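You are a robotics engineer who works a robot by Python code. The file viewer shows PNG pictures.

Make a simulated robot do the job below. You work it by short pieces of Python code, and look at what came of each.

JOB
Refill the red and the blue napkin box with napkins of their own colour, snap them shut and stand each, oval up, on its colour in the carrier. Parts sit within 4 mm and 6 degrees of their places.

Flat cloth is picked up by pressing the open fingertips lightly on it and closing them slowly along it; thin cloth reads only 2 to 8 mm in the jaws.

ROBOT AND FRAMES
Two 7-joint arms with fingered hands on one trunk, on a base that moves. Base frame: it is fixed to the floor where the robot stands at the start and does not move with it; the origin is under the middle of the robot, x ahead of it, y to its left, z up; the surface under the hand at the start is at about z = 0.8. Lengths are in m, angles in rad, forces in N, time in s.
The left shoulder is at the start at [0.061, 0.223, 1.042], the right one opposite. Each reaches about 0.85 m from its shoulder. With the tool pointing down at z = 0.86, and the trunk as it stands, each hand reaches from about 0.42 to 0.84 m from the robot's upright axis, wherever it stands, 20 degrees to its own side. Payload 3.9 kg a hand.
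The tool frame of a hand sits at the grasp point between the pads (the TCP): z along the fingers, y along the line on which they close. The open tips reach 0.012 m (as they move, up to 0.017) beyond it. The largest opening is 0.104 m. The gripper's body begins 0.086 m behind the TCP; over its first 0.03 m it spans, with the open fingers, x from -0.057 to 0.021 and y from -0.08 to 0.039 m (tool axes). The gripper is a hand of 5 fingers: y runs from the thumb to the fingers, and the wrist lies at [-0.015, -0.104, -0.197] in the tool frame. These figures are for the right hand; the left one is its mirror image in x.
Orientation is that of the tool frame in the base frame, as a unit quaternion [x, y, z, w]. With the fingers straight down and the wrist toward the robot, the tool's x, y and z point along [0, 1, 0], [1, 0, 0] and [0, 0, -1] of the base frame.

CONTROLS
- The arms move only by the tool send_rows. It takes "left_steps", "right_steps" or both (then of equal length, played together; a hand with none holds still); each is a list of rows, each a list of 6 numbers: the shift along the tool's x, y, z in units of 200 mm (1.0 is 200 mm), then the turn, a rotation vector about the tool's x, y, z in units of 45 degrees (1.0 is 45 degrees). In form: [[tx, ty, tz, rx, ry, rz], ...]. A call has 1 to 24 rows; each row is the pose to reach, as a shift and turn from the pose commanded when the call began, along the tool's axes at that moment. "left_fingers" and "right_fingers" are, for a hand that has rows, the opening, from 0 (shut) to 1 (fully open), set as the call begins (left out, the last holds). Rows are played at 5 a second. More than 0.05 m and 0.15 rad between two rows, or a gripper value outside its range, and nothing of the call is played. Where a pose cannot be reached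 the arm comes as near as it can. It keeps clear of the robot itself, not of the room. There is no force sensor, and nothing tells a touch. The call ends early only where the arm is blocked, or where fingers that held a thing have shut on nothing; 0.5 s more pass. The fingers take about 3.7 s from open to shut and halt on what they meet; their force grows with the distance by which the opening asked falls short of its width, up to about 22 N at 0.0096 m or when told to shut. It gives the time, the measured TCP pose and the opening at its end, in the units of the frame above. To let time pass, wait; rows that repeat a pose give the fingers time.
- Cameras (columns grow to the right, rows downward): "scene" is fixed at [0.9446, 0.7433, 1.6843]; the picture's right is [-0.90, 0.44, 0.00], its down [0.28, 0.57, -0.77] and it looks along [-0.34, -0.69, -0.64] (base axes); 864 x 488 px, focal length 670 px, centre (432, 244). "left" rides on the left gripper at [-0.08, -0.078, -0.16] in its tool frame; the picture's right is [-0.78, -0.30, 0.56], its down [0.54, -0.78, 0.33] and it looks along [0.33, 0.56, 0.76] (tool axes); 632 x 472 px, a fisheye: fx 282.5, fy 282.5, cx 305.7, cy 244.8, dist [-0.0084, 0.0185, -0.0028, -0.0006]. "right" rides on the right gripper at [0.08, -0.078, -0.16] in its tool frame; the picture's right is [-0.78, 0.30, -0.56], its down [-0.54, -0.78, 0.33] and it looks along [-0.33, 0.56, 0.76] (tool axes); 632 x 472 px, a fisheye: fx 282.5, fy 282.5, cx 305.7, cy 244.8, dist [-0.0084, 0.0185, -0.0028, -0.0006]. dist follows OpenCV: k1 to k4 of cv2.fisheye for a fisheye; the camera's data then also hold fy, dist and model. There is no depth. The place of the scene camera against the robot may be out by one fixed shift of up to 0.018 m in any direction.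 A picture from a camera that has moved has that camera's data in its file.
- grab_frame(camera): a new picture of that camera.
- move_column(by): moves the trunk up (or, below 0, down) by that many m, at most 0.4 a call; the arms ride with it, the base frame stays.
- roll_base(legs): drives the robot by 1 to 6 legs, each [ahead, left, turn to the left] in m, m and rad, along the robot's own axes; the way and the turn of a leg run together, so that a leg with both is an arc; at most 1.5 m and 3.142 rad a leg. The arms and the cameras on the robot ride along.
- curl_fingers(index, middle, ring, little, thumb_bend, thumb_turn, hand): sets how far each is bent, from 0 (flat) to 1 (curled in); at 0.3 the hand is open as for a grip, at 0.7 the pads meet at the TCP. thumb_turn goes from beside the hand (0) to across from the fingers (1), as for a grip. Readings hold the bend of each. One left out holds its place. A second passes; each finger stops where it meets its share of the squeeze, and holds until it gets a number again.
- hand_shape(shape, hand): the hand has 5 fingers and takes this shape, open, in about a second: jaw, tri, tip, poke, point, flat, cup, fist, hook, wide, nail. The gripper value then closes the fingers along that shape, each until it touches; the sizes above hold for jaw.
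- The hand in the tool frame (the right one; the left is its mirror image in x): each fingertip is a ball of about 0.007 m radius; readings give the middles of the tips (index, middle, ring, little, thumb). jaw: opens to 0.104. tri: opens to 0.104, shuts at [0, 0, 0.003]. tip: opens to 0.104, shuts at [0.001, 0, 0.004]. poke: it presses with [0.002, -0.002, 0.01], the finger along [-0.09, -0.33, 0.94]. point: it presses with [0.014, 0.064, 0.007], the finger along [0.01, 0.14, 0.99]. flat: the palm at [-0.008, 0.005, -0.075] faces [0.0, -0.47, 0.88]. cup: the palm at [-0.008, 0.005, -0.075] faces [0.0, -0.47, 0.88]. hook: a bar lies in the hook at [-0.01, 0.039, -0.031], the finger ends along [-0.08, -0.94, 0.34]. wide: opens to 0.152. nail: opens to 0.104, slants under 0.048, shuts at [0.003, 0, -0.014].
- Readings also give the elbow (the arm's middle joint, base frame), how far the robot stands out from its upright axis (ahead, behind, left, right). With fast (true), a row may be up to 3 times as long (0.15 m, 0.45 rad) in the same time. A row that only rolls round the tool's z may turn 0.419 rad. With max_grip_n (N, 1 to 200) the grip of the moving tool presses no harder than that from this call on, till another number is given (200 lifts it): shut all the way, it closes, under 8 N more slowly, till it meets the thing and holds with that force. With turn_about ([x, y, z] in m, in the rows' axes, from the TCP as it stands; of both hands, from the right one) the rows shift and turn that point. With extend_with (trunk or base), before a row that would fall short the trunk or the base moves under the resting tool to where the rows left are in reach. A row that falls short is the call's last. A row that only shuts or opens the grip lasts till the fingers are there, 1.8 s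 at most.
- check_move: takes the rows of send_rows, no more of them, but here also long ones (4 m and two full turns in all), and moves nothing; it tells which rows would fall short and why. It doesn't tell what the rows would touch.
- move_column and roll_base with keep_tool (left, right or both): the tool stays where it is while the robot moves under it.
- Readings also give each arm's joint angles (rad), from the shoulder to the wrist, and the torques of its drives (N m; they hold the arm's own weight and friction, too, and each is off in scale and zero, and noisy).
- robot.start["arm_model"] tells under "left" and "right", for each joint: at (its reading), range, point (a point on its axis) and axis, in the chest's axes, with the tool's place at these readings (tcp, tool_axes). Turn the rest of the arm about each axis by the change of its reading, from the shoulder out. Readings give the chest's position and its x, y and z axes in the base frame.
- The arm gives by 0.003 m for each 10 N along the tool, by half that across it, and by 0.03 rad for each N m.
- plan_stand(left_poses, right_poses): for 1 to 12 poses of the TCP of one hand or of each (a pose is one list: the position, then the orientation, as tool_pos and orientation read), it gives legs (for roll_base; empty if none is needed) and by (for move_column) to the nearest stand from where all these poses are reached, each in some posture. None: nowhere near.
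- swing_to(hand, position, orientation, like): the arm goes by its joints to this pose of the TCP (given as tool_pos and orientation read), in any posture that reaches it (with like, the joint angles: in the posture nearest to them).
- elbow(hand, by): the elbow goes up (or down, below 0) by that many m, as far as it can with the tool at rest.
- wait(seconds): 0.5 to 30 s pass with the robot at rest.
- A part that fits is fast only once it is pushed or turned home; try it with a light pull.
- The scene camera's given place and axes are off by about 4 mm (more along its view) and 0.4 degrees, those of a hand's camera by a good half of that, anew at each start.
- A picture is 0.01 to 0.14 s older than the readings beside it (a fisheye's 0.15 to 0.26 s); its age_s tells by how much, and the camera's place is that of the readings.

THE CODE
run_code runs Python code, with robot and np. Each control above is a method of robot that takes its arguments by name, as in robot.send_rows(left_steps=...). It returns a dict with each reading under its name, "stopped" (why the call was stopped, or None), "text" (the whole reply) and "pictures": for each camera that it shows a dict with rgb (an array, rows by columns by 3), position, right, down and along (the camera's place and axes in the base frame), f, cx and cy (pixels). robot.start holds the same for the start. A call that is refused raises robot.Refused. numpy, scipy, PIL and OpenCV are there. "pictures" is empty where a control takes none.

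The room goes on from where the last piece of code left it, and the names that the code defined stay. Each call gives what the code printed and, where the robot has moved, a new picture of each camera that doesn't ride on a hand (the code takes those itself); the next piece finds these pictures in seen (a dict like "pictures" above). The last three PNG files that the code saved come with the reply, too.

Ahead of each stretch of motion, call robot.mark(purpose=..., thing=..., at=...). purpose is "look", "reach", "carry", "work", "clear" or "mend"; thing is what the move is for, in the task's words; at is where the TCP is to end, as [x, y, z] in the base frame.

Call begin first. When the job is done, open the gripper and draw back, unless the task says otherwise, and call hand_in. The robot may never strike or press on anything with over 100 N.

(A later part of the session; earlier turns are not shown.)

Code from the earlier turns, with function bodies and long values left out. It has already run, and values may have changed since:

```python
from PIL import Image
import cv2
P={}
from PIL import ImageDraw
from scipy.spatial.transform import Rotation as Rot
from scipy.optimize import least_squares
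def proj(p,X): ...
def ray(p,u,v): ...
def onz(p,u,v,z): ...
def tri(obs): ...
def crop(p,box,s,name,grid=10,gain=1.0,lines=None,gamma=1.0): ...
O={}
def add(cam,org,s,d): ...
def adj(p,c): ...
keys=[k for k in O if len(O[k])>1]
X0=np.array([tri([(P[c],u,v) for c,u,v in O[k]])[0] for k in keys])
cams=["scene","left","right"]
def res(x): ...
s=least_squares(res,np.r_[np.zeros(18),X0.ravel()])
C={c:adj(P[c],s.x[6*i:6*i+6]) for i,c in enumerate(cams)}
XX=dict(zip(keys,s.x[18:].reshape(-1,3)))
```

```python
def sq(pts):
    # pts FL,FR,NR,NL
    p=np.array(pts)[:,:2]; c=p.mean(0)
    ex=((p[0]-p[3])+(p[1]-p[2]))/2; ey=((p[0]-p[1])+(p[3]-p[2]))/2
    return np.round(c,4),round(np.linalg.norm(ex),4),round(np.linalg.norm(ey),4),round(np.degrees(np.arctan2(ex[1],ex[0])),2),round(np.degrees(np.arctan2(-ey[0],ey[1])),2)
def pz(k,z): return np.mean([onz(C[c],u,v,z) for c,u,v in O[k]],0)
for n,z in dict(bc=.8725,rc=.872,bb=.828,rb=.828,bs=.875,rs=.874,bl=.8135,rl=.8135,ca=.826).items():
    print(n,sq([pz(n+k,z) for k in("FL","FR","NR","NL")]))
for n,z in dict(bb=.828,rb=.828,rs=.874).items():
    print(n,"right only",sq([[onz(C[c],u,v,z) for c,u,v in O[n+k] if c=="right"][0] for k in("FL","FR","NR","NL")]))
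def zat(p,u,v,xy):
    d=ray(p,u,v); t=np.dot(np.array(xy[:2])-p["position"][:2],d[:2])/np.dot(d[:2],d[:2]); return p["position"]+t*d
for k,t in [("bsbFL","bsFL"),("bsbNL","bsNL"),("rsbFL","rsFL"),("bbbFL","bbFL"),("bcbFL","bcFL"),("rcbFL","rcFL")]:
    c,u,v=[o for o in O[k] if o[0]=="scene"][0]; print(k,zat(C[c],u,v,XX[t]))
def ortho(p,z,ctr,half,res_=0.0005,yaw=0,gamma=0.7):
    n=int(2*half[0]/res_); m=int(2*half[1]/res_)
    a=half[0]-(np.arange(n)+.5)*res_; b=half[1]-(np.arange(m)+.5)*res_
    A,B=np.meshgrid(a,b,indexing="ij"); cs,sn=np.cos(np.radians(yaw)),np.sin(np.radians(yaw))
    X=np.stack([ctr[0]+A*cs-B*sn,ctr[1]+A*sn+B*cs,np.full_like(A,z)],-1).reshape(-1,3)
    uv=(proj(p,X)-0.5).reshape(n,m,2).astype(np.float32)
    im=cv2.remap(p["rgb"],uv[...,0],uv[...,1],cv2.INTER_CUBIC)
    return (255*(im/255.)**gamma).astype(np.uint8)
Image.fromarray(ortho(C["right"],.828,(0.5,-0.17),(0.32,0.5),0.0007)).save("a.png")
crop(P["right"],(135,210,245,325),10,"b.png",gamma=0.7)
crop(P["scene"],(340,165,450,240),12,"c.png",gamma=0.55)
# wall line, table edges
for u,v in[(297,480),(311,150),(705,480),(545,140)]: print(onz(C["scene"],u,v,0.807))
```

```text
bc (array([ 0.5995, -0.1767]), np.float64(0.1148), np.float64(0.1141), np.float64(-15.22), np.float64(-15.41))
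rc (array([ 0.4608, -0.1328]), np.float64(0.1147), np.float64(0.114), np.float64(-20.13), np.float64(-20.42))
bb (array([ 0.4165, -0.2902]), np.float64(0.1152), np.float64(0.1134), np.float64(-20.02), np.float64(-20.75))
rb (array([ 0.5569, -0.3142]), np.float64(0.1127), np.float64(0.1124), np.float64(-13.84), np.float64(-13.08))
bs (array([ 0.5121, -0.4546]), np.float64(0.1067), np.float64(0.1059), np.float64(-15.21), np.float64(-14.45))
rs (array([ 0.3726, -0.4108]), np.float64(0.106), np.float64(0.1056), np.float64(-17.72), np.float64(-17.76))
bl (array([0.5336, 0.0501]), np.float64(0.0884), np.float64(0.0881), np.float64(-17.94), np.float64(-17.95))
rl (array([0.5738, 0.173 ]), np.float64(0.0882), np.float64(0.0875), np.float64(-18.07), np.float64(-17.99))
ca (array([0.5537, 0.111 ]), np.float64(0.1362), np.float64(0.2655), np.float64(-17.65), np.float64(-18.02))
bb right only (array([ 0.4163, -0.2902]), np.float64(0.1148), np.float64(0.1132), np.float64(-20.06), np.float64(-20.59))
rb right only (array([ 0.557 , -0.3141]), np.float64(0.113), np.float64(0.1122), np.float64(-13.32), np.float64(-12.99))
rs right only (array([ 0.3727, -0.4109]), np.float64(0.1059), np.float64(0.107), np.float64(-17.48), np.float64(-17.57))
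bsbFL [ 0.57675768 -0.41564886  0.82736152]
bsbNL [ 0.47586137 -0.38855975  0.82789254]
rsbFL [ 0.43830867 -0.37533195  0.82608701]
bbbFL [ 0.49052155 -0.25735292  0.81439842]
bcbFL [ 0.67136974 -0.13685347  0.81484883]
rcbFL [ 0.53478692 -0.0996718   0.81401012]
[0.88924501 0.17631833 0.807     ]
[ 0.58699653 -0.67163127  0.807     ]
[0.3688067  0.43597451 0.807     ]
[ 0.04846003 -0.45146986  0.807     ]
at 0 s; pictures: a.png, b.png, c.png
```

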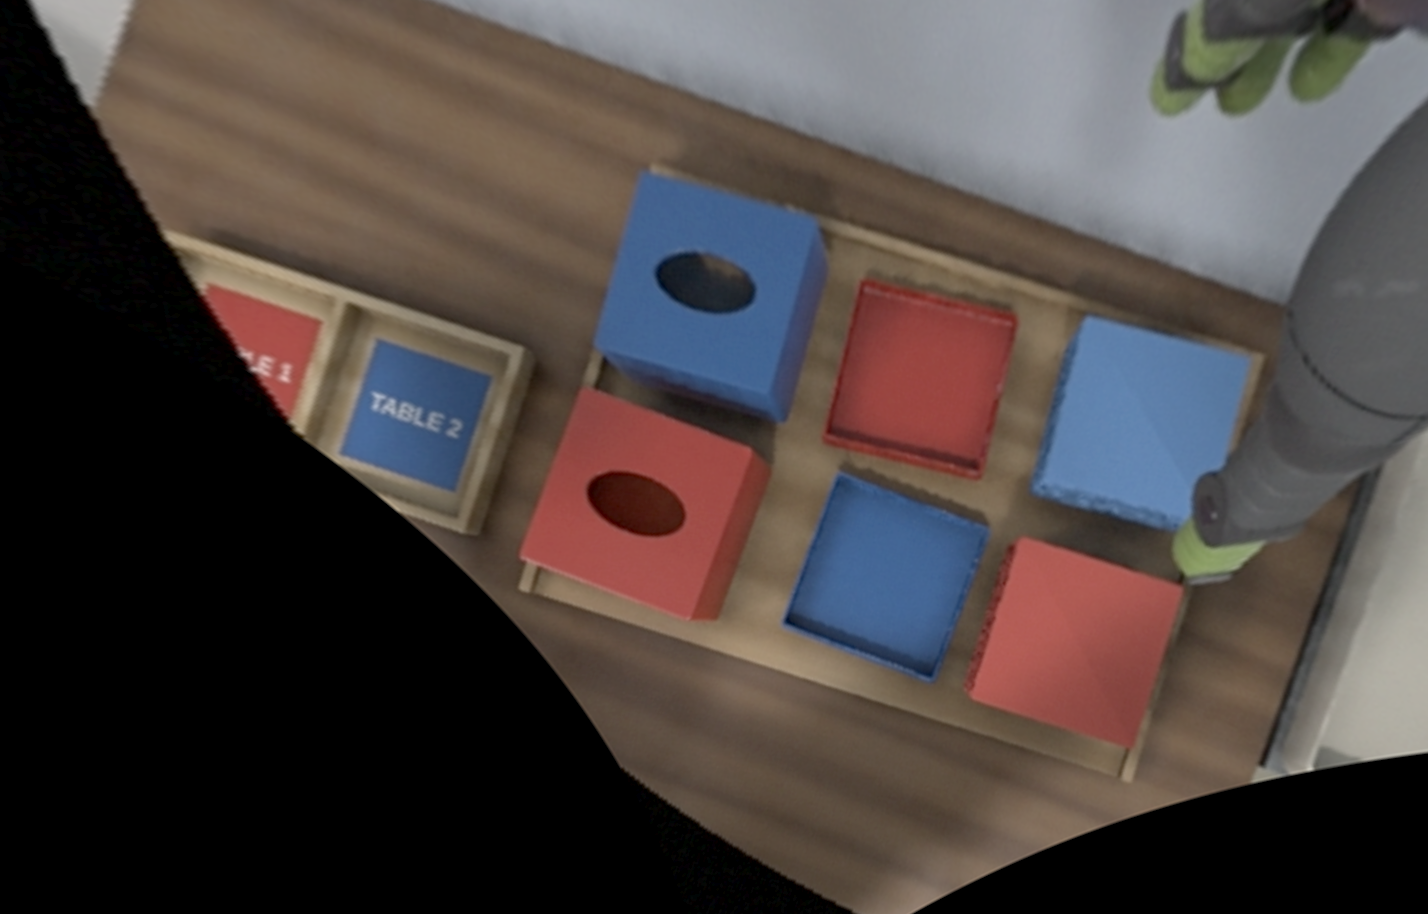

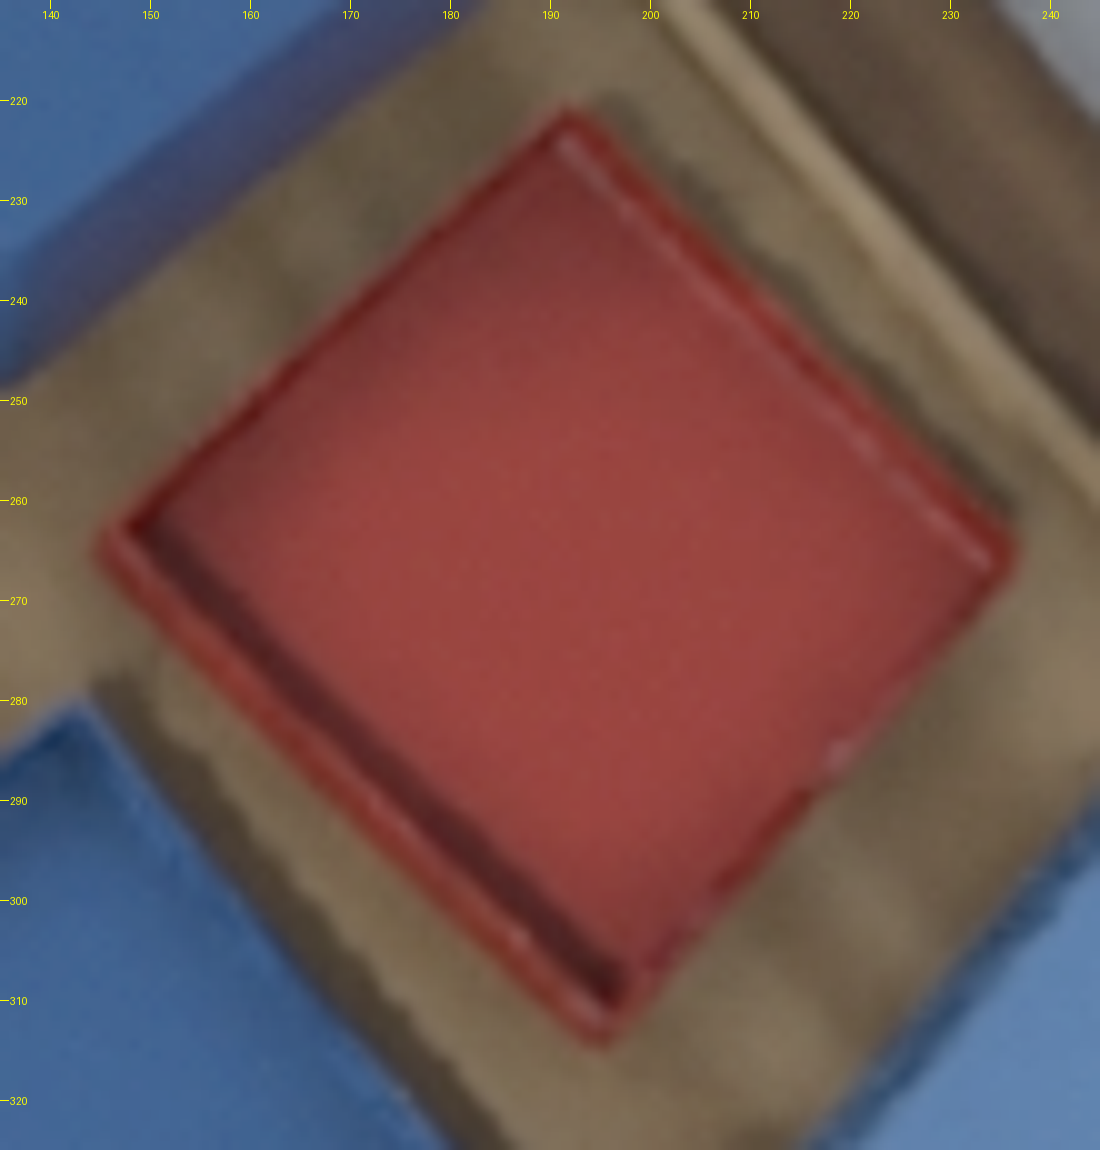

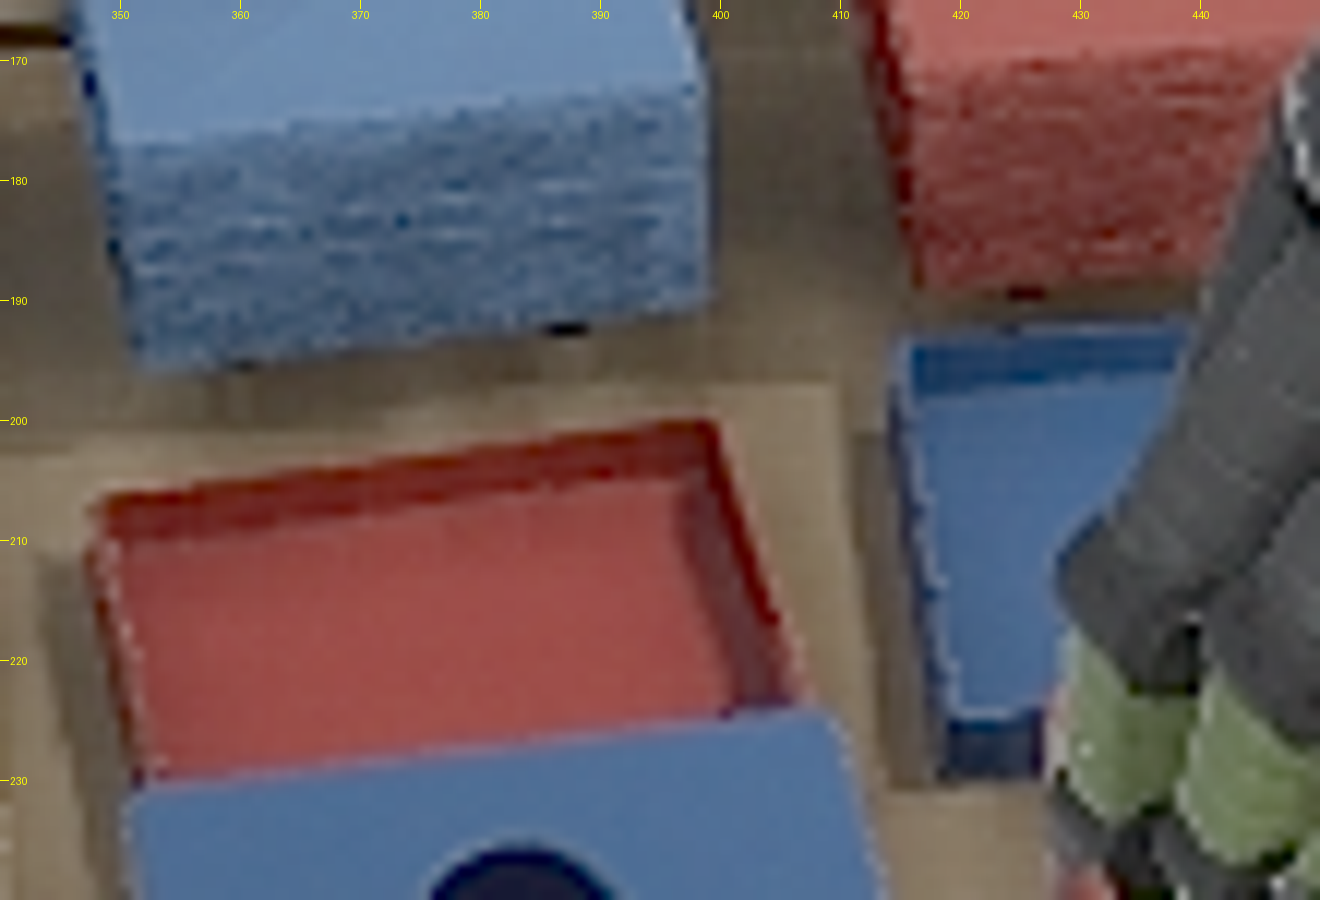

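```python
from scipy.spatial.transform import Slerp
R0=np.array([[0,1,0],[1,0,0],[0,0,-1.]]).T
def Rdown(yaw): return Rot.from_euler("z",yaw,degrees=True).as_matrix()@R0
last=robot.start
def pose(h,r=None):
    r=r or last
    return np.array(r[h+"_tool_pos"]),Rot.from_quat(r[h+"_orientation"]).as_matrix()
def row(p0,Ra,p,Rb): return list(Ra.T@(np.array(p)-p0)/0.2)+list(Rot.from_matrix(Ra.T@Rb).as_rotvec()/(np.pi/4))
T=dict(rs=(0.3726,-0.4108,-17.7),bs=(0.5121,-0.4546,-14.8),rb=(0.557,-0.3142,-13.2),bb=(0.4165,-0.2902,-20.4),rc=(0.4608,-0.1328,-20.3),bc=(0.5995,-0.1767,-15.3),bl=(0.5336,0.0501,-18),rl=(0.5738,0.173,-18))
for h in("right","left"):
    p0,Ra=pose(h)
    for k,(x,y,w) in T.items():
        if h=="left" and k[1]=="s": continue
        rows=[row(p0,Ra,[x,y,z],Rdown(w)) for z in(0.94,0.84)]
        try:
            r=robot.check_move(**{h+"_steps":rows}); print(h,k,r["text"][:400])
        except robot.Refused as e: print(h,k,"refused",e)
def P7(k,z): x,y,w=T[k]; return [x,y,z]+list(Rot.from_matrix(Rdown(w)).as_quat())
print(robot.plan_stand(right_poses=[P7(k,0.84) for k in T])["text"])
print(robot.plan_stand(right_poses=[P7(k,0.84) for k in("rs","bs","rb","bb")],left_poses=[P7(k,0.84) for k in("rc","bc","rb","bb","rl","bl")])["text"])
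```

```text
right rs every row is in reach
right fingertips at the last pose, as now bent (base frame): [[0.429, -0.423, 0.839], [0.425, -0.439, 0.838], [0.419, -0.455, 0.842], [0.413, -0.469, 0.861], [0.316, -0.393, 0.84]]
right bs every row is in reach
right fingertips at the last pose, as now bent (base frame): [[0.569, -0.463, 0.839], [0.566, -0.48, 0.838], [0.561, -0.497, 0.842], [0.555, -0.511, 0.861], [0.454, -0.439, 0.84]]
right rb every row is in reach
right fingertips at the last pose, as now bent (base frame): [[0.614, -0.322, 0.839], [0.611, -0.338, 0.838], [0.607, -0.355, 0.842], [0.602, -0.369, 0.861], [0.499, -0.301, 0.84]]
right bb every row is in reach
right fingertips at the last pose, as now bent (base frame): [[0.472, -0.305, 0.839], [0.467, -0.321, 0.838], [0.461, -0.337, 0.842], [0.454, -0.35, 0.861], [0.36, -0.269, 0.84]]
right rc every row is in reach
right fingertips at the last pose, as now bent (base frame): [[0.517, -0.147, 0.839], [0.512, -0.163, 0.838], [0.506, -0.179, 0.842], [0.499, -0.193, 0.861], [0.405, -0.112, 0.84]]
right bc every row is in reach
right fingertips at the last pose, as now bent (base frame): [[0.656, -0.186, 0.839], [0.653, -0.203, 0.838], [0.648, -0.219, 0.842], [0.642, -0.233, 0.861], [0.542, -0.161, 0.84]]
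right bl right hand would fall short: row 1, 2 (row 1: joint 2 at its end (1 is at the shoulder); short by 0.168 m and 0.105 rad; another posture of the arm reaches the last pose; with extend_with the robot looks for a place from which the rows are in reach)
right fingertips at the last pose, as now bent (base frame): [[0.59, 0.038, 0.839], [0.586, 0.021, 0.838], [0.581, 0.005, 0.842], [0.574, -0.008, 0.86
right rl right hand would fall short: row 1, 2 (row 1: joint 2 at its end (1 is at the shoulder); short by 0.3 m and 0.157 rad; another posture of the arm reaches the last pose; with extend_with the robot looks for a place from which the rows are in reach)
right fingertips at the last pose, as now bent (base frame): [[0.63, 0.161, 0.839], [0.626, 0.144, 0.838], [0.621, 0.128, 0.842], [0.614, 0.115, 0.861],
left rb left hand would fall short: row 1, 2 (row 1: joint 2 at its end (1 is at the shoulder); short by 0.091 m and 0.035 rad; no clear posture reaches the last pose from here; it does with the base 0.0 m ahead and -0.1 to the left; it does with the tool turned by [-0.454, -0.279, 0.0] rad about the base axes; with extend_with the robot looks for a place from which the rows are in reach)
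left fingertips 
left bb left hand would fall short: row 1, 2 (row 1: the arm would meet the robot's body; short by 0.023 m and 0.017 rad; no clear posture reaches the last pose from here; it does with the base -0.071 m ahead and -0.071 to the left; it does with the tool turned by [-0.087, -0.244, 0.0] rad about the base axes; with extend_with the robot looks for a place from which the rows are in reach)
left fingertips a
left rc every row is in reach
left fingertips at the last pose, as now bent (base frame): [[0.512, -0.157, 0.838], [0.519, -0.141, 0.837], [0.526, -0.126, 0.841], [0.528, -0.111, 0.86], [0.404, -0.11, 0.84]]
left bc every row is in reach
left fingertips at the last pose, as now bent (base frame): [[0.653, -0.196, 0.838], [0.658, -0.18, 0.837], [0.664, -0.164, 0.841], [0.665, -0.149, 0.86], [0.542, -0.159, 0.839]]
left bl every row is in reach
left fingertips at the last pose, as now bent (base frame): [[0.586, 0.028, 0.838], [0.592, 0.044, 0.837], [0.599, 0.06, 0.841], [0.6, 0.075, 0.86], [0.477, 0.07, 0.839]]
left rl every row is in reach
left fingertips at the last pose, as now bent (base frame): [[0.627, 0.151, 0.838], [0.633, 0.167, 0.837], [0.639, 0.183, 0.841], [0.641, 0.198, 0.86], [0.517, 0.193, 0.839]]
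legs: [[0.0, 0.075, 0.0]]
by: -0.1
legs: [[0.0, -0.075, 0.0], [0.0, 0.0, -0.262]]
by: -0.1
at 0 s; pictures: scene
```

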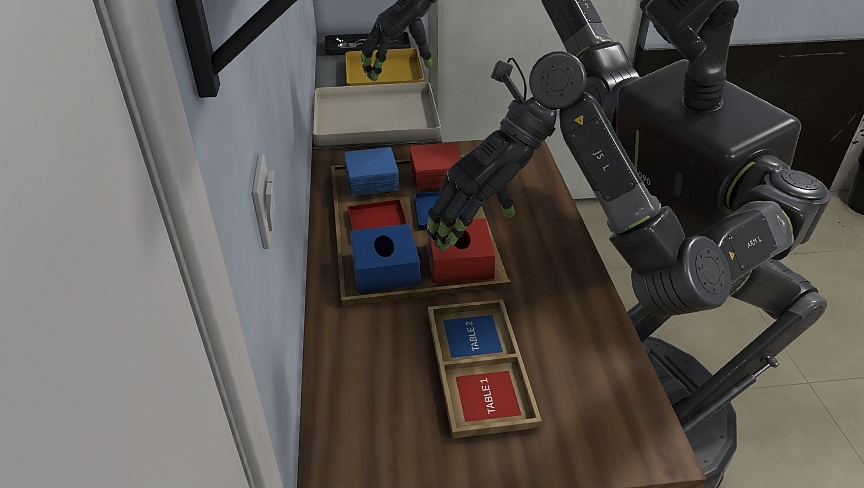

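```python
AM=robot.start["arm_model"]
def fk(h,q,r=None,chest=None):
    r=r or last; m=AM[h]
    Rm=np.eye(3); t=np.zeros(3); pts=[]
    for i in range(7):
        a=np.array(m["axis"][i]); a/=np.linalg.norm(a); c=np.array(m["point"][i])
        pts.append(Rm@c+t)
        Ri=cv2.Rodrigues(a*(q[i]-m["at"][i]))[0]
        t=Rm@(c-Ri@c)+t; Rm=Rm@Ri
    A=np.array(r["chest axes"]).T; c0=np.array(r["chest position"])
    if chest is not None: c0,A=chest
    return A@(Rm@np.array(m["tcp"])+t)+c0, A@Rm@np.array(m["tool_axes"]).T,[A@p+c0 for p in pts]
print(fk("right",last["right_joint angles"])[:2])
def ik(h,p,Rb,q0,w=0.002,chest=None,marg=0.0):
    lo,hi=np.array(AM[h]["range"]).T
    def f(q):
        a,b,_=fk(h,q,chest=chest); return np.r_[a-p,0.3*Rot.from_matrix(b.T@Rb).as_rotvec(),w*((q-(lo+hi)/2)/((hi-lo)/2))**4]
    s=least_squares(f,np.clip(q0,lo+1e-3,hi-1e-3),bounds=(lo,hi),max_nfev=60)
    return s.x,np.linalg.norm(s.fun[:6])
rng=np.random.default_rng(0)
lo,hi=np.array(AM["right"]["range"]).T
for k,(x,y,w) in T.items():
    S=[]
    for i in range(6):
        q,e=ik("right",np.array([x,y,0.85]),Rdown(w),np.array(last["right_joint angles"]) if i==0 else rng.uniform(lo,hi))
        if e<0.03 and not any(np.abs(q-s).max()<0.3 for s in S):
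            S.append(q); print(k,i,np.round(q,2),round(e,4),np.round(fk("right",q)[2][3],2))
```

```text
(array([ 0.46691893, -0.37328115,  1.11627696]), array([[-0.0017972 ,  0.99990285,  0.00118856],
       [ 0.99999887,  0.00184206,  0.0013384 ],
       [ 0.00134113,  0.00119169, -0.99990428]]))
rs 0 [ 1.01  1.87 -0.93  2.39  1.07 -1.02  1.12] 0.0 [ 0.01 -0.54  1.1 ]
rs 1 [ 0.52  2.06 -0.61  2.39  1.04 -0.77  1.3 ] 0.0 [ 0.03 -0.52  1.18]
rs 2 [ 2.47 -0.22  2.15  2.39 -1.07 -0.99 -2.05] 0.0 [ 0.31 -0.17  1.24]
bs 0 [-0.3   1.9   0.28  1.86  1.28 -0.8   0.91] 0.0 [ 0.13 -0.53  1.13]
bs 1 [-0.25  2.01  0.13  1.86 -1.82  0.69 -2.19] 0.0 [ 0.14 -0.52  1.16]
bs 2 [ 1.63  1.44 -1.42  1.86 -2.01  1.11 -2.38] 0.0 [ 0.12 -0.55  1.04]
rb 0 [-0.69  2.22  0.66  1.9   1.18 -0.88  1.33] 0.0 [ 0.23 -0.48  1.16]
rb 2 [ 2.49 -0.34  2.55  1.9   1.86  0.51  1.67] 0.0 [ 0.3  -0.12  1.24]
rb 4 [ 1.67  1.1  -1.45  1.9   0.99 -1.3   1.09] 0.0 [ 0.23 -0.51  1.03]
bb 0 [-0.44  2.06  0.51  2.44  1.01 -1.18  1.74] 0.0 [ 0.17 -0.51  1.16]
bb 2 [ 2.68 -0.4   2.57  2.42  2.23  0.66  1.25] 0.0227 [ 0.26 -0.1   1.28]
bb 3 [ 1.22  1.25 -0.96  2.44  0.9  -1.67  1.39] 0.0 [ 0.17 -0.53  0.99]
bb 4 [ 1.8   1.3  -1.59  2.44  0.95 -1.53  1.5 ] 0.0 [ 0.17 -0.53  1.05]
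bb 5 [ 0.75 -0.4   0.41  2.43  2.54  2.01  2.63] 0.0105 [ 0.24 -0.1   0.79]
rc 0 [-0.94  2.55  1.1   2.22  1.14 -1.43  2.02] 0.0 [ 0.32 -0.39  1.16]
rc 1 [-0.93  2.55  1.09  2.22 -2.    1.43 -1.12] 0.0 [ 0.32 -0.39  1.16]
bc 0 [-0.99  2.54  1.04  1.74  1.17 -1.12  1.53] 0.0 [ 0.32 -0.39  1.14]
bc 5 [ 1.65  0.68 -1.41  1.74  0.88 -1.5   1.3 ] 0.0001 [ 0.33 -0.41  1.02]
bl 1 [ 0.94 -0.39 -0.57  1.59 -0.44 -2.01  0.73] 0.0001 [ 0.28 -0.09  0.84]
bl 3 [ 2.    0.06 -1.83  1.59  1.19 -1.5   1.89] 0.0 [ 0.38 -0.22  1.12]
rl 2 [ 1.81 -0.35 -1.65  0.92  1.03 -1.55  1.61] 0.0 [ 0.36 -0.09  1.06]
rl 3 [ 1.86 -0.35 -1.72  0.92 -2.02  1.5  -1.51] 0.0 [ 0.36 -0.09  1.07]
at 0 s; pictures: none, as the robot has not moved
```

```python
def toolview(p,h,xpl,r=None,res_=0.0003,gamma=0.6):
    p0,Ra=pose(h,r)
    ys=np.arange(-0.13,0.13,res_); zs=np.arange(-0.2,0.08,res_)
    Z,Y=np.meshgrid(zs,ys,indexing="ij")
    X=np.stack([np.full_like(Y,xpl),Y,Z],-1).reshape(-1,3)@Ra.T+p0
    uv=(proj(p,X)-0.5).reshape(*Y.shape,2).astype(np.float32)
    im=cv2.remap(p["rgb"],uv[...,0],uv[...,1],cv2.INTER_CUBIC)
    im=Image.fromarray((255*(im/255.)**gamma).astype(np.uint8)); d=ImageDraw.Draw(im)
    f=lambda y,z:((y+0.13)/res_,(z+0.2)/res_)
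    for y in np.arange(-0.12,0.121,0.02): d.text(f(y,-0.2),"%d"%round(y*1000),fill="yellow"); d.line([f(y,-.2),f(y,-.195)],fill="yellow")
    for z in np.arange(-0.18,0.08,0.02): d.text(f(-0.125,z),"%d"%round(z*1000),fill="yellow"); d.line([f(-.13,z),f(-.125,z)],fill="yellow")
    for t in (r or last)[h+"_fingertips"]:
        d.ellipse([f(t[1]-.007,t[2]-.007),f(t[1]+.007,t[2]+.007)],outline="cyan")
    return im
toolview(C["scene"],"left",0).save("a.png")
toolview(C["scene"],"right",0).save("b.png")
toolview(C["right"],"right",0).save("c.png")
```

```text
at 0 s; pictures: a.png, b.png, c.png
```

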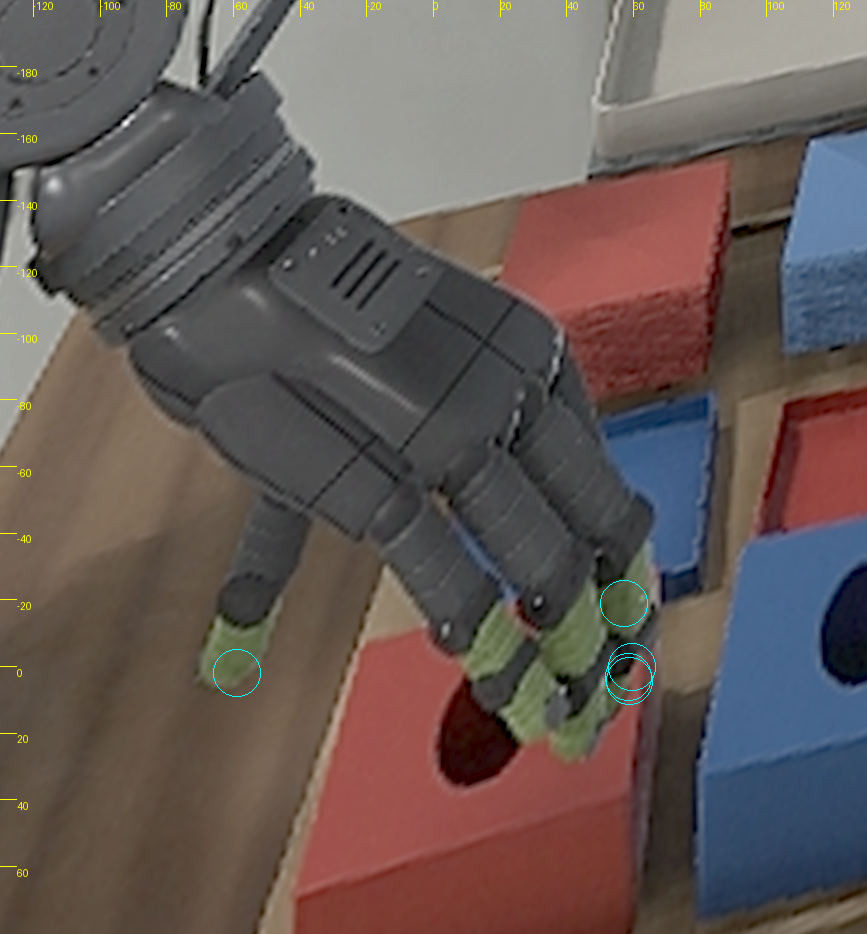

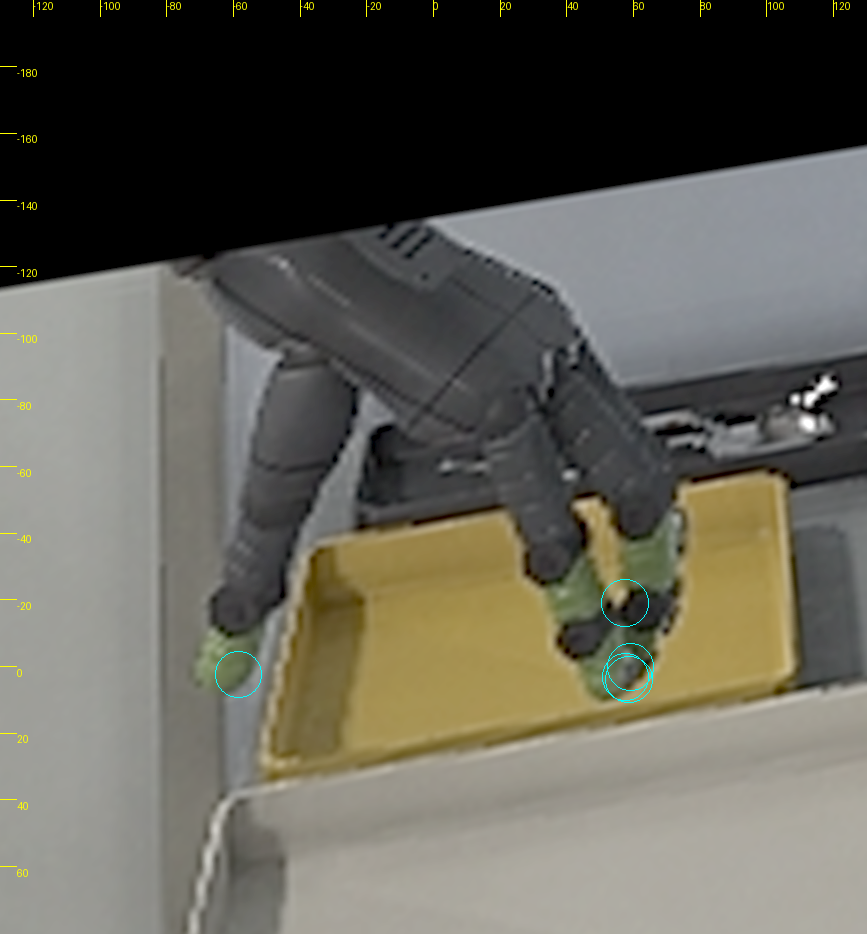

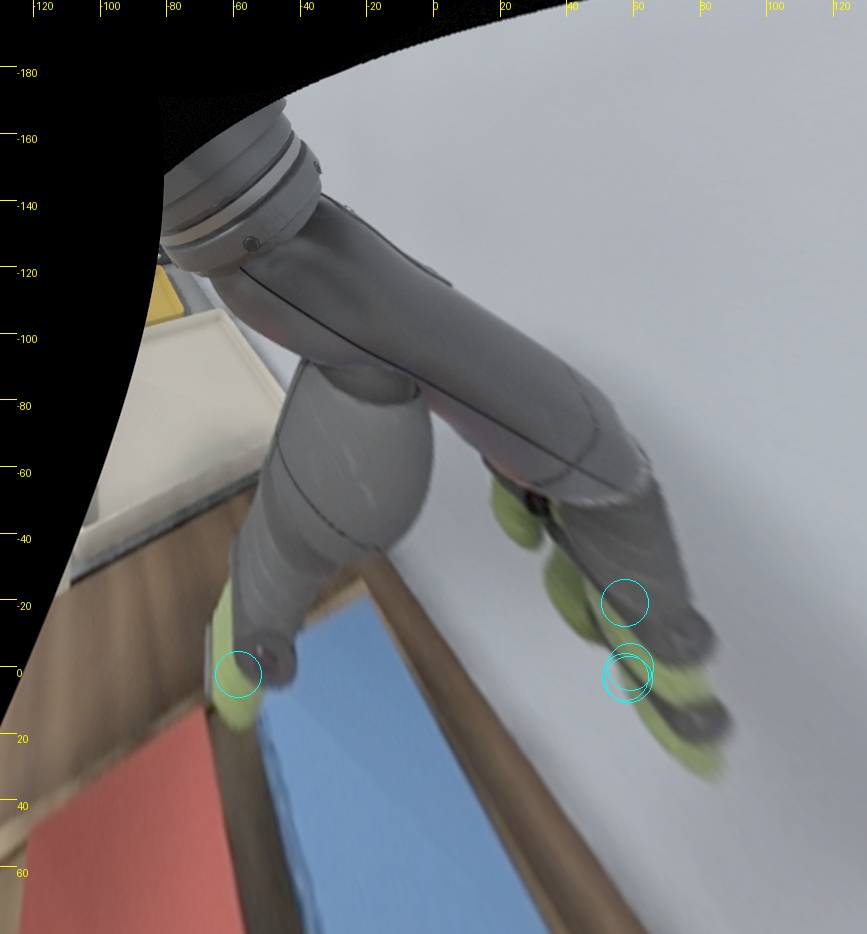

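```python
def ikn(h,p,Rb,qref,w=0.003):
    lo,hi=np.array(AM[h]["range"]).T
    def f(q):
        a,b,_=fk(h,q); return np.r_[a-p,0.3*Rot.from_matrix(b.T@Rb).as_rotvec(),w*(q-qref)]
    s=least_squares(f,np.clip(qref,lo+1e-3,hi-1e-3),bounds=(lo,hi),max_nfev=60)
    return s.x,np.linalg.norm(s.fun[:6])
q0=np.array(last["right_joint angles"])
for qr in([1.7,1.7,-1.6,2.39,1.1,-1.2,1.1],[1.4,1.7,-1.3,2.39,1.1,-1.2,1.1]):
    qB,e=ikn("right",np.array([0.3726,-0.4108,0.94]),Rdown(-17.7),np.array(qr))
    print(np.round(qB,2),e)
    for t in np.linspace(0,1,6):
        a,b,pts=fk("right",q0+(qB-q0)*t); print(np.round(a,3),np.round(b[:,2],2),np.round(pts[3],2))
p0,Ra=pose("left")
for tgt,w in(([0.42,0.45,1.05],10),([0.40,0.50,1.0],20),([0.45,0.50,1.05],20)):
    print(tgt,robot.check_move(left_steps=[row(p0,Ra,tgt,Rdown(w))])["text"][:200],proj(C["scene"],tgt))
```

```text
[ 1.91  1.73 -1.32  2.33  1.33 -1.48  0.89] 3.008710720451158e-05
[ 0.467 -0.373  1.116] [ 0.  0. -1.] [ 0.08 -0.48  1.24]
[ 0.414 -0.447  1.087] [-0.01 -0.01 -1.  ] [ 0.02 -0.5   1.21]
[ 0.375 -0.48   1.04 ] [-0.03  0.03 -1.  ] [-0.01 -0.52  1.16]
[ 0.359 -0.477  0.991] [-0.04  0.06 -1.  ] [-0.02 -0.53  1.11]
[ 0.361 -0.449  0.956] [-0.03  0.06 -1.  ] [-0.   -0.54  1.06]
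[ 0.373 -0.411  0.94 ] [ 0. -0. -1.] [ 0.03 -0.55  1.04]
[ 1.59  1.75 -1.04  2.33  1.35 -1.42  0.91] 2.9457475458262275e-05
[ 0.467 -0.373  1.116] [ 0.  0. -1.] [ 0.08 -0.48  1.24]
[ 0.422 -0.435  1.086] [-0.01 -0.01 -1.  ] [ 0.03 -0.5   1.21]
[ 0.388 -0.465  1.043] [-0.03  0.01 -1.  ] [ 0.   -0.52  1.17]
[ 0.37  -0.467  0.998] [-0.04  0.03 -1.  ] [-0.01 -0.53  1.13]
[ 0.367 -0.445  0.962] [-0.03  0.03 -1.  ] [-0.   -0.54  1.09]
[ 0.373 -0.411  0.94 ] [ 0. -0. -1.] [ 0.02 -0.55  1.06]
[0.42, 0.45, 1.05] every row is in reach
left fingertips at the last pose, as now bent (base frame): [[0.478, 0.456, 1.048], [0.476, 0.473, 1.047], [0.475, 0.49, 1.051], [0.469, 0.504, 1.07], [0.362, 0.442, 1.049]] [[733.35646415 392.49884206]]
[0.4, 0.5, 1.0] every row is in reach
left fingertips at the last pose, as now bent (base frame): [[0.457, 0.516, 0.998], [0.452, 0.532, 0.997], [0.447, 0.549, 1.001], [0.439, 0.562, 1.02], [0.345, 0.482, 0.999]] [[766.72577932 444.6408879 ]]
[0.45, 0.5, 1.05] every row is in reach
left fingertips at the last pose, as now bent (base frame): [[0.507, 0.516, 1.048], [0.502, 0.532, 1.047], [0.497, 0.549, 1.051], [0.489, 0.562, 1.07], [0.395, 0.482, 1.049]] [[747.5294144  435.74372284]]
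at 0 s; pictures: scene
```

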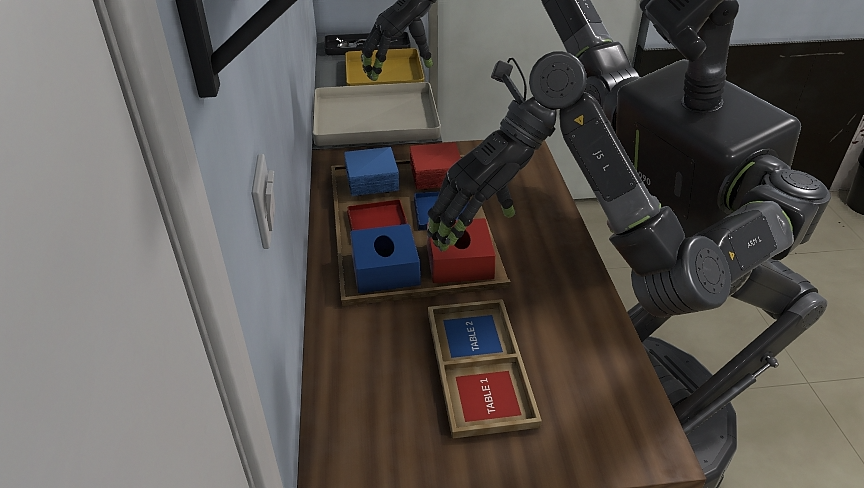

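```python
CMD={h:pose(h) for h in("left","right")}
LOG=[]
def show(r,h="right"):
    p,Rm=pose(h,r); e=Rot.from_matrix(Rm@R0.T).as_euler("xyz",degrees=True)
    print("t",r["clock"],"stopped",r["stopped"],"pos",p,"cmd",np.round(CMD[h][0],4),"rpy",np.round(e,2),"w",r[h+"_width"])
    print("  q",r[h+"_joint angles"],"tau",r[h+"_joint torques"],"chest",r["chest position"])
    print("  tips",r[h+"_fingertips"],r[h+"_bend"])
def mkrows(h,poses):
    p0,Ra=CMD[h]; return [row(p0,Ra,p,Rb) for p,Rb in poses]
def play(h,poses,fingers=None,quiet=False,**kw):
    global last
    a={h+"_steps":mkrows(h,poses)}
    if fingers is not None: a[h+"_fingers"]=fingers
    r=robot.send_rows(**a,**kw); last=r; LOG.append(r)
    CMD[h]=(np.array(poses[-1][0],float),poses[-1][1]) if not r["stopped"] else pose(h,r)
    if r["stopped"]: print(r["text"][:600])
    if not quiet: show(r,h)
    return r
def line(h,p,Rb=None,n=6,start=None,ease=True):
    p0,Ra=start or CMD[h]; Rb=Ra if Rb is None else Rb
    sl=Slerp([0,1],Rot.from_matrix([Ra,Rb])); ts=np.arange(1,n+1)/n
    if ease: ts=0.5*ts+0.5*(3*ts**2-2*ts**3)
    return [(p0+(np.array(p)-p0)*t,sl(min(t,1)).as_matrix()) for t in ts]
def bez(h,ctrl,Rb=None,n=12,start=None):
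    p0,Ra=start or CMD[h]; Rb=Ra if Rb is None else Rb
    sl=Slerp([0,1],Rot.from_matrix([Ra,Rb])); pts=np.array([p0]+list(ctrl),float)
    from scipy.interpolate import BSpline
    k=min(2,len(pts)-1); kn=np.r_[[0]*k,np.linspace(0,1,len(pts)-k+1),[1]*k]
    c=BSpline(kn,pts,k)(np.linspace(0,1,400)); s=np.r_[0,np.cumsum(np.linalg.norm(np.diff(c,axis=0),axis=1))]; s/=s[-1]
    ts=np.arange(1,n+1)/n; ts=0.35*ts+0.65*(3*ts**2-2*ts**3)
    sxy=np.r_[0,np.cumsum(np.linalg.norm(np.diff(c[:,:2],axis=0),axis=1))]; sxy=sxy/sxy[-1] if sxy[-1]>1e-4 else s
    return [(np.array([np.interp(t,s,c[:,i]) for i in range(3)]),sl(float(np.clip(np.interp(t,s,sxy),0,1))).as_matrix()) for t in ts]
SH={}
def snap(name,cams=("right","scene")):
    d={}
    for c in cams:
        r=robot.grab_frame(camera=c); d[c]=r["pictures"][c]
    d["r"]=last; SH[name]=d; return d
SH["start"]=dict(P,r=robot.start)
robot.mark(purpose="clear",thing="left hand out of the way over the carrier",at=[0.42,0.47,1.03])
play("left",line("left",[0.42,0.47,1.03],Rdown(12),n=11))
SH["s0"]=dict(scene=robot.grab_frame(camera="scene")["pictures"]["scene"],r=last)
robot.mark(purpose="reach",thing="red napkins",at=[0.3726,-0.4108,0.86])
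last=robot.hand_shape(shape="wide",hand="right"); show(last)
tp=np.array([0.3726,-0.4108,0.935])
last=robot.swing_to(hand="right",position=list(tp),orientation=list(Rot.from_matrix(Rdown(-17.7)).as_quat()),like=[1.8,1.73,-1.25,2.33,1.33,-1.46,0.9])
CMD["right"]=(tp,Rdown(-17.7)); show(last)
d=snap("pre_rs")
Image.fromarray(d["right"]["rgb"]).resize((1264,944),Image.LANCZOS).save("r.png")
```

```text
t 3.4 stopped None pos [0.4179 0.4707 1.0315] cmd [0.42 0.47 1.03] rpy [-0.14  0.18 11.61] w 0.104
  q [1.819, 1.557, -0.99, 1.913, 1.457, -1.627, 0.515] tau [5.41, -0.07, 7.22, -1.16, -0.47, 0.75, 0.06] chest [0.0218, 0.0008, 1.0477]
  tips [[-0.006, 0.0585, 0.0031], [0.0107, 0.0588, 0.0042], [0.0282, 0.0596, 0.0001], [0.0427, 0.0571, -0.019], [0.0004, -0.059, 0.0018]] [0.3, 0.3, 0.3, 0.3, 0.3, 0.97]
t 4.3 stopped None pos [ 0.468  -0.3733  1.1159] cmd [ 0.4689 -0.3744  1.1144] rpy [0.08 0.08 0.08] w 0.1486
  q [0.161, 2.213, 0.394, 1.728, 2.042, -1.162, 0.393] tau [10.97, 14.26, 4.95, -2.86, -0.33, 0.9, -0.16] chest [0.0219, 0.0009, 1.0477]
  tips [[0.0064, 0.0809, -0.0126], [-0.0111, 0.0794, -0.0104], [-0.0282, 0.0797, -0.0134], [-0.0449, 0.0753, -0.0347], [0.0001, -0.0824, -0.014]] [0.16, 0.18, 0.16, 0.03, 0.0, 1.0]
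t 7.6 stopped None pos [ 0.3725 -0.4095  0.9344] cmd [ 0.3726 -0.4108  0.935 ] rpy [  0.09  -0.07 -17.82] w 0.1519
  q [1.702, 1.752, -1.161, 2.342, 1.321, -1.421, 0.911] tau [5.02, 1.48, 5.25, -0.86, -0.66, 0.63, -0.15] chest [0.021, 0.0003, 1.0494]
  tips [[0.0066, 0.0834, -0.0148], [-0.0112, 0.0827, -0.0129], [-0.0276, 0.0827, -0.0179], [-0.0449, 0.0773, -0.0359], [0.0, -0.0841, -0.0151]] [0.14, 0.16, 0.13, 0.0, 0.0, 1.0]
at 8 s; pictures: scene, r.png
```

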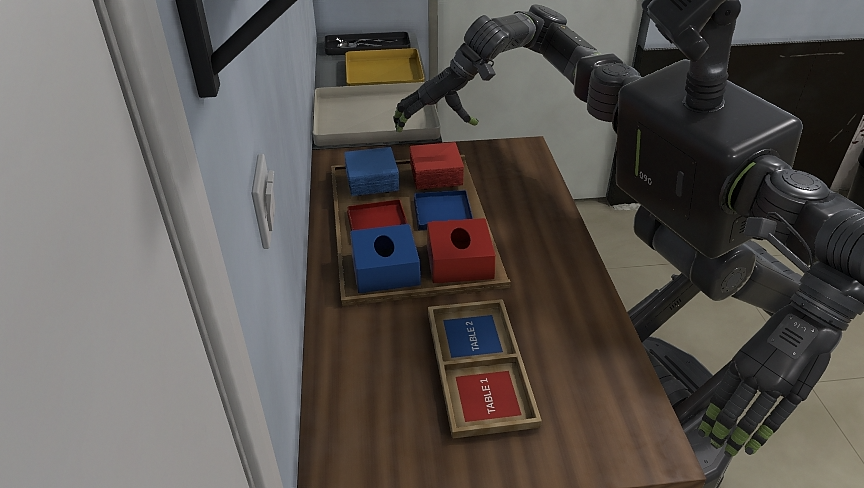

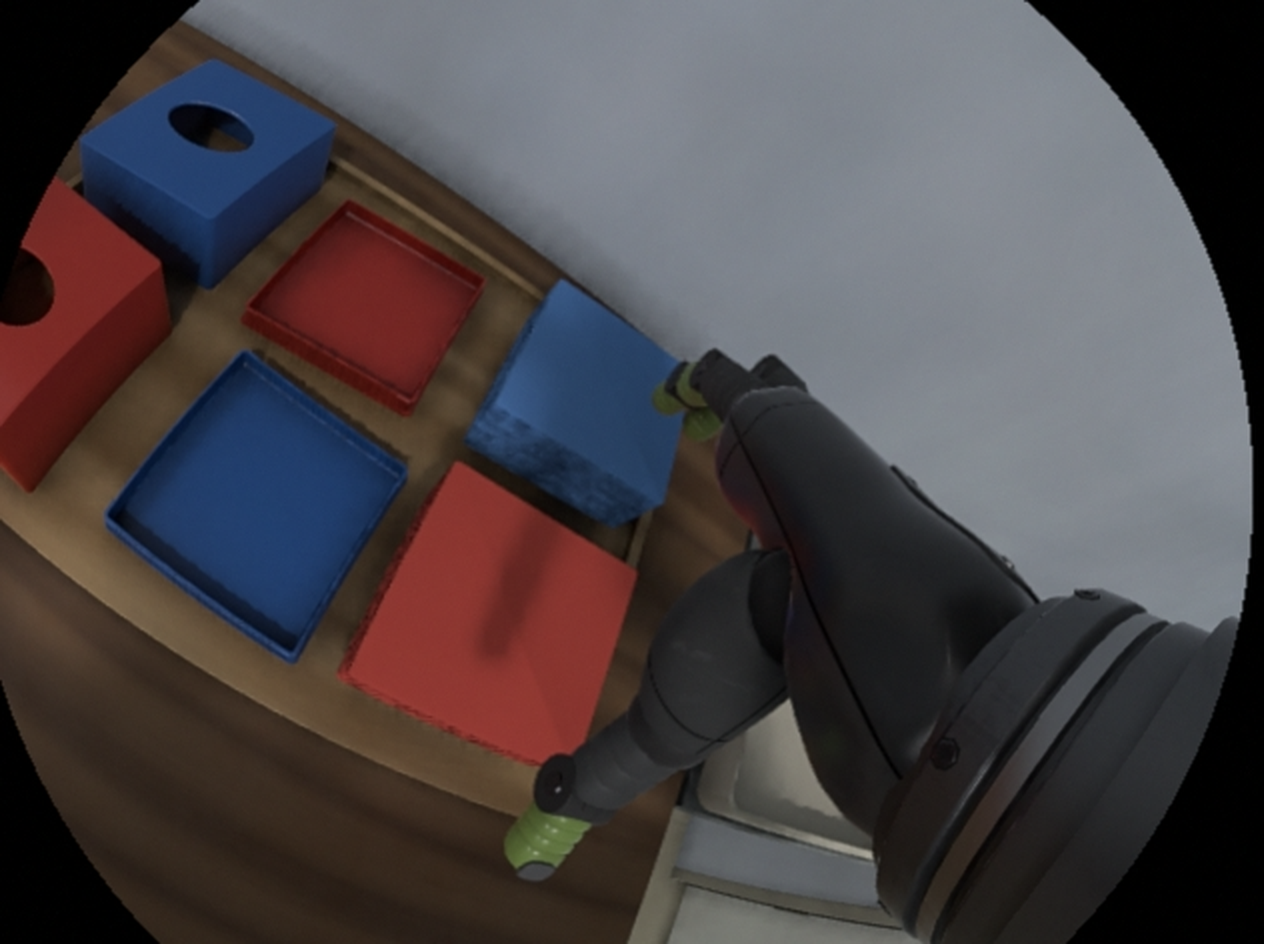

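```python
p=SH["pre_rs"]["right"]
crop(p,(45,165,215,340),7,"a.png",gamma=0.6)
crop(p,(115,92,250,215),9,"b.png",gamma=0.6)
crop(p,(160,130,360,400),5,"c.png",gamma=0.6)
```

```text
at 8 s; pictures: a.png, b.png, c.png
```

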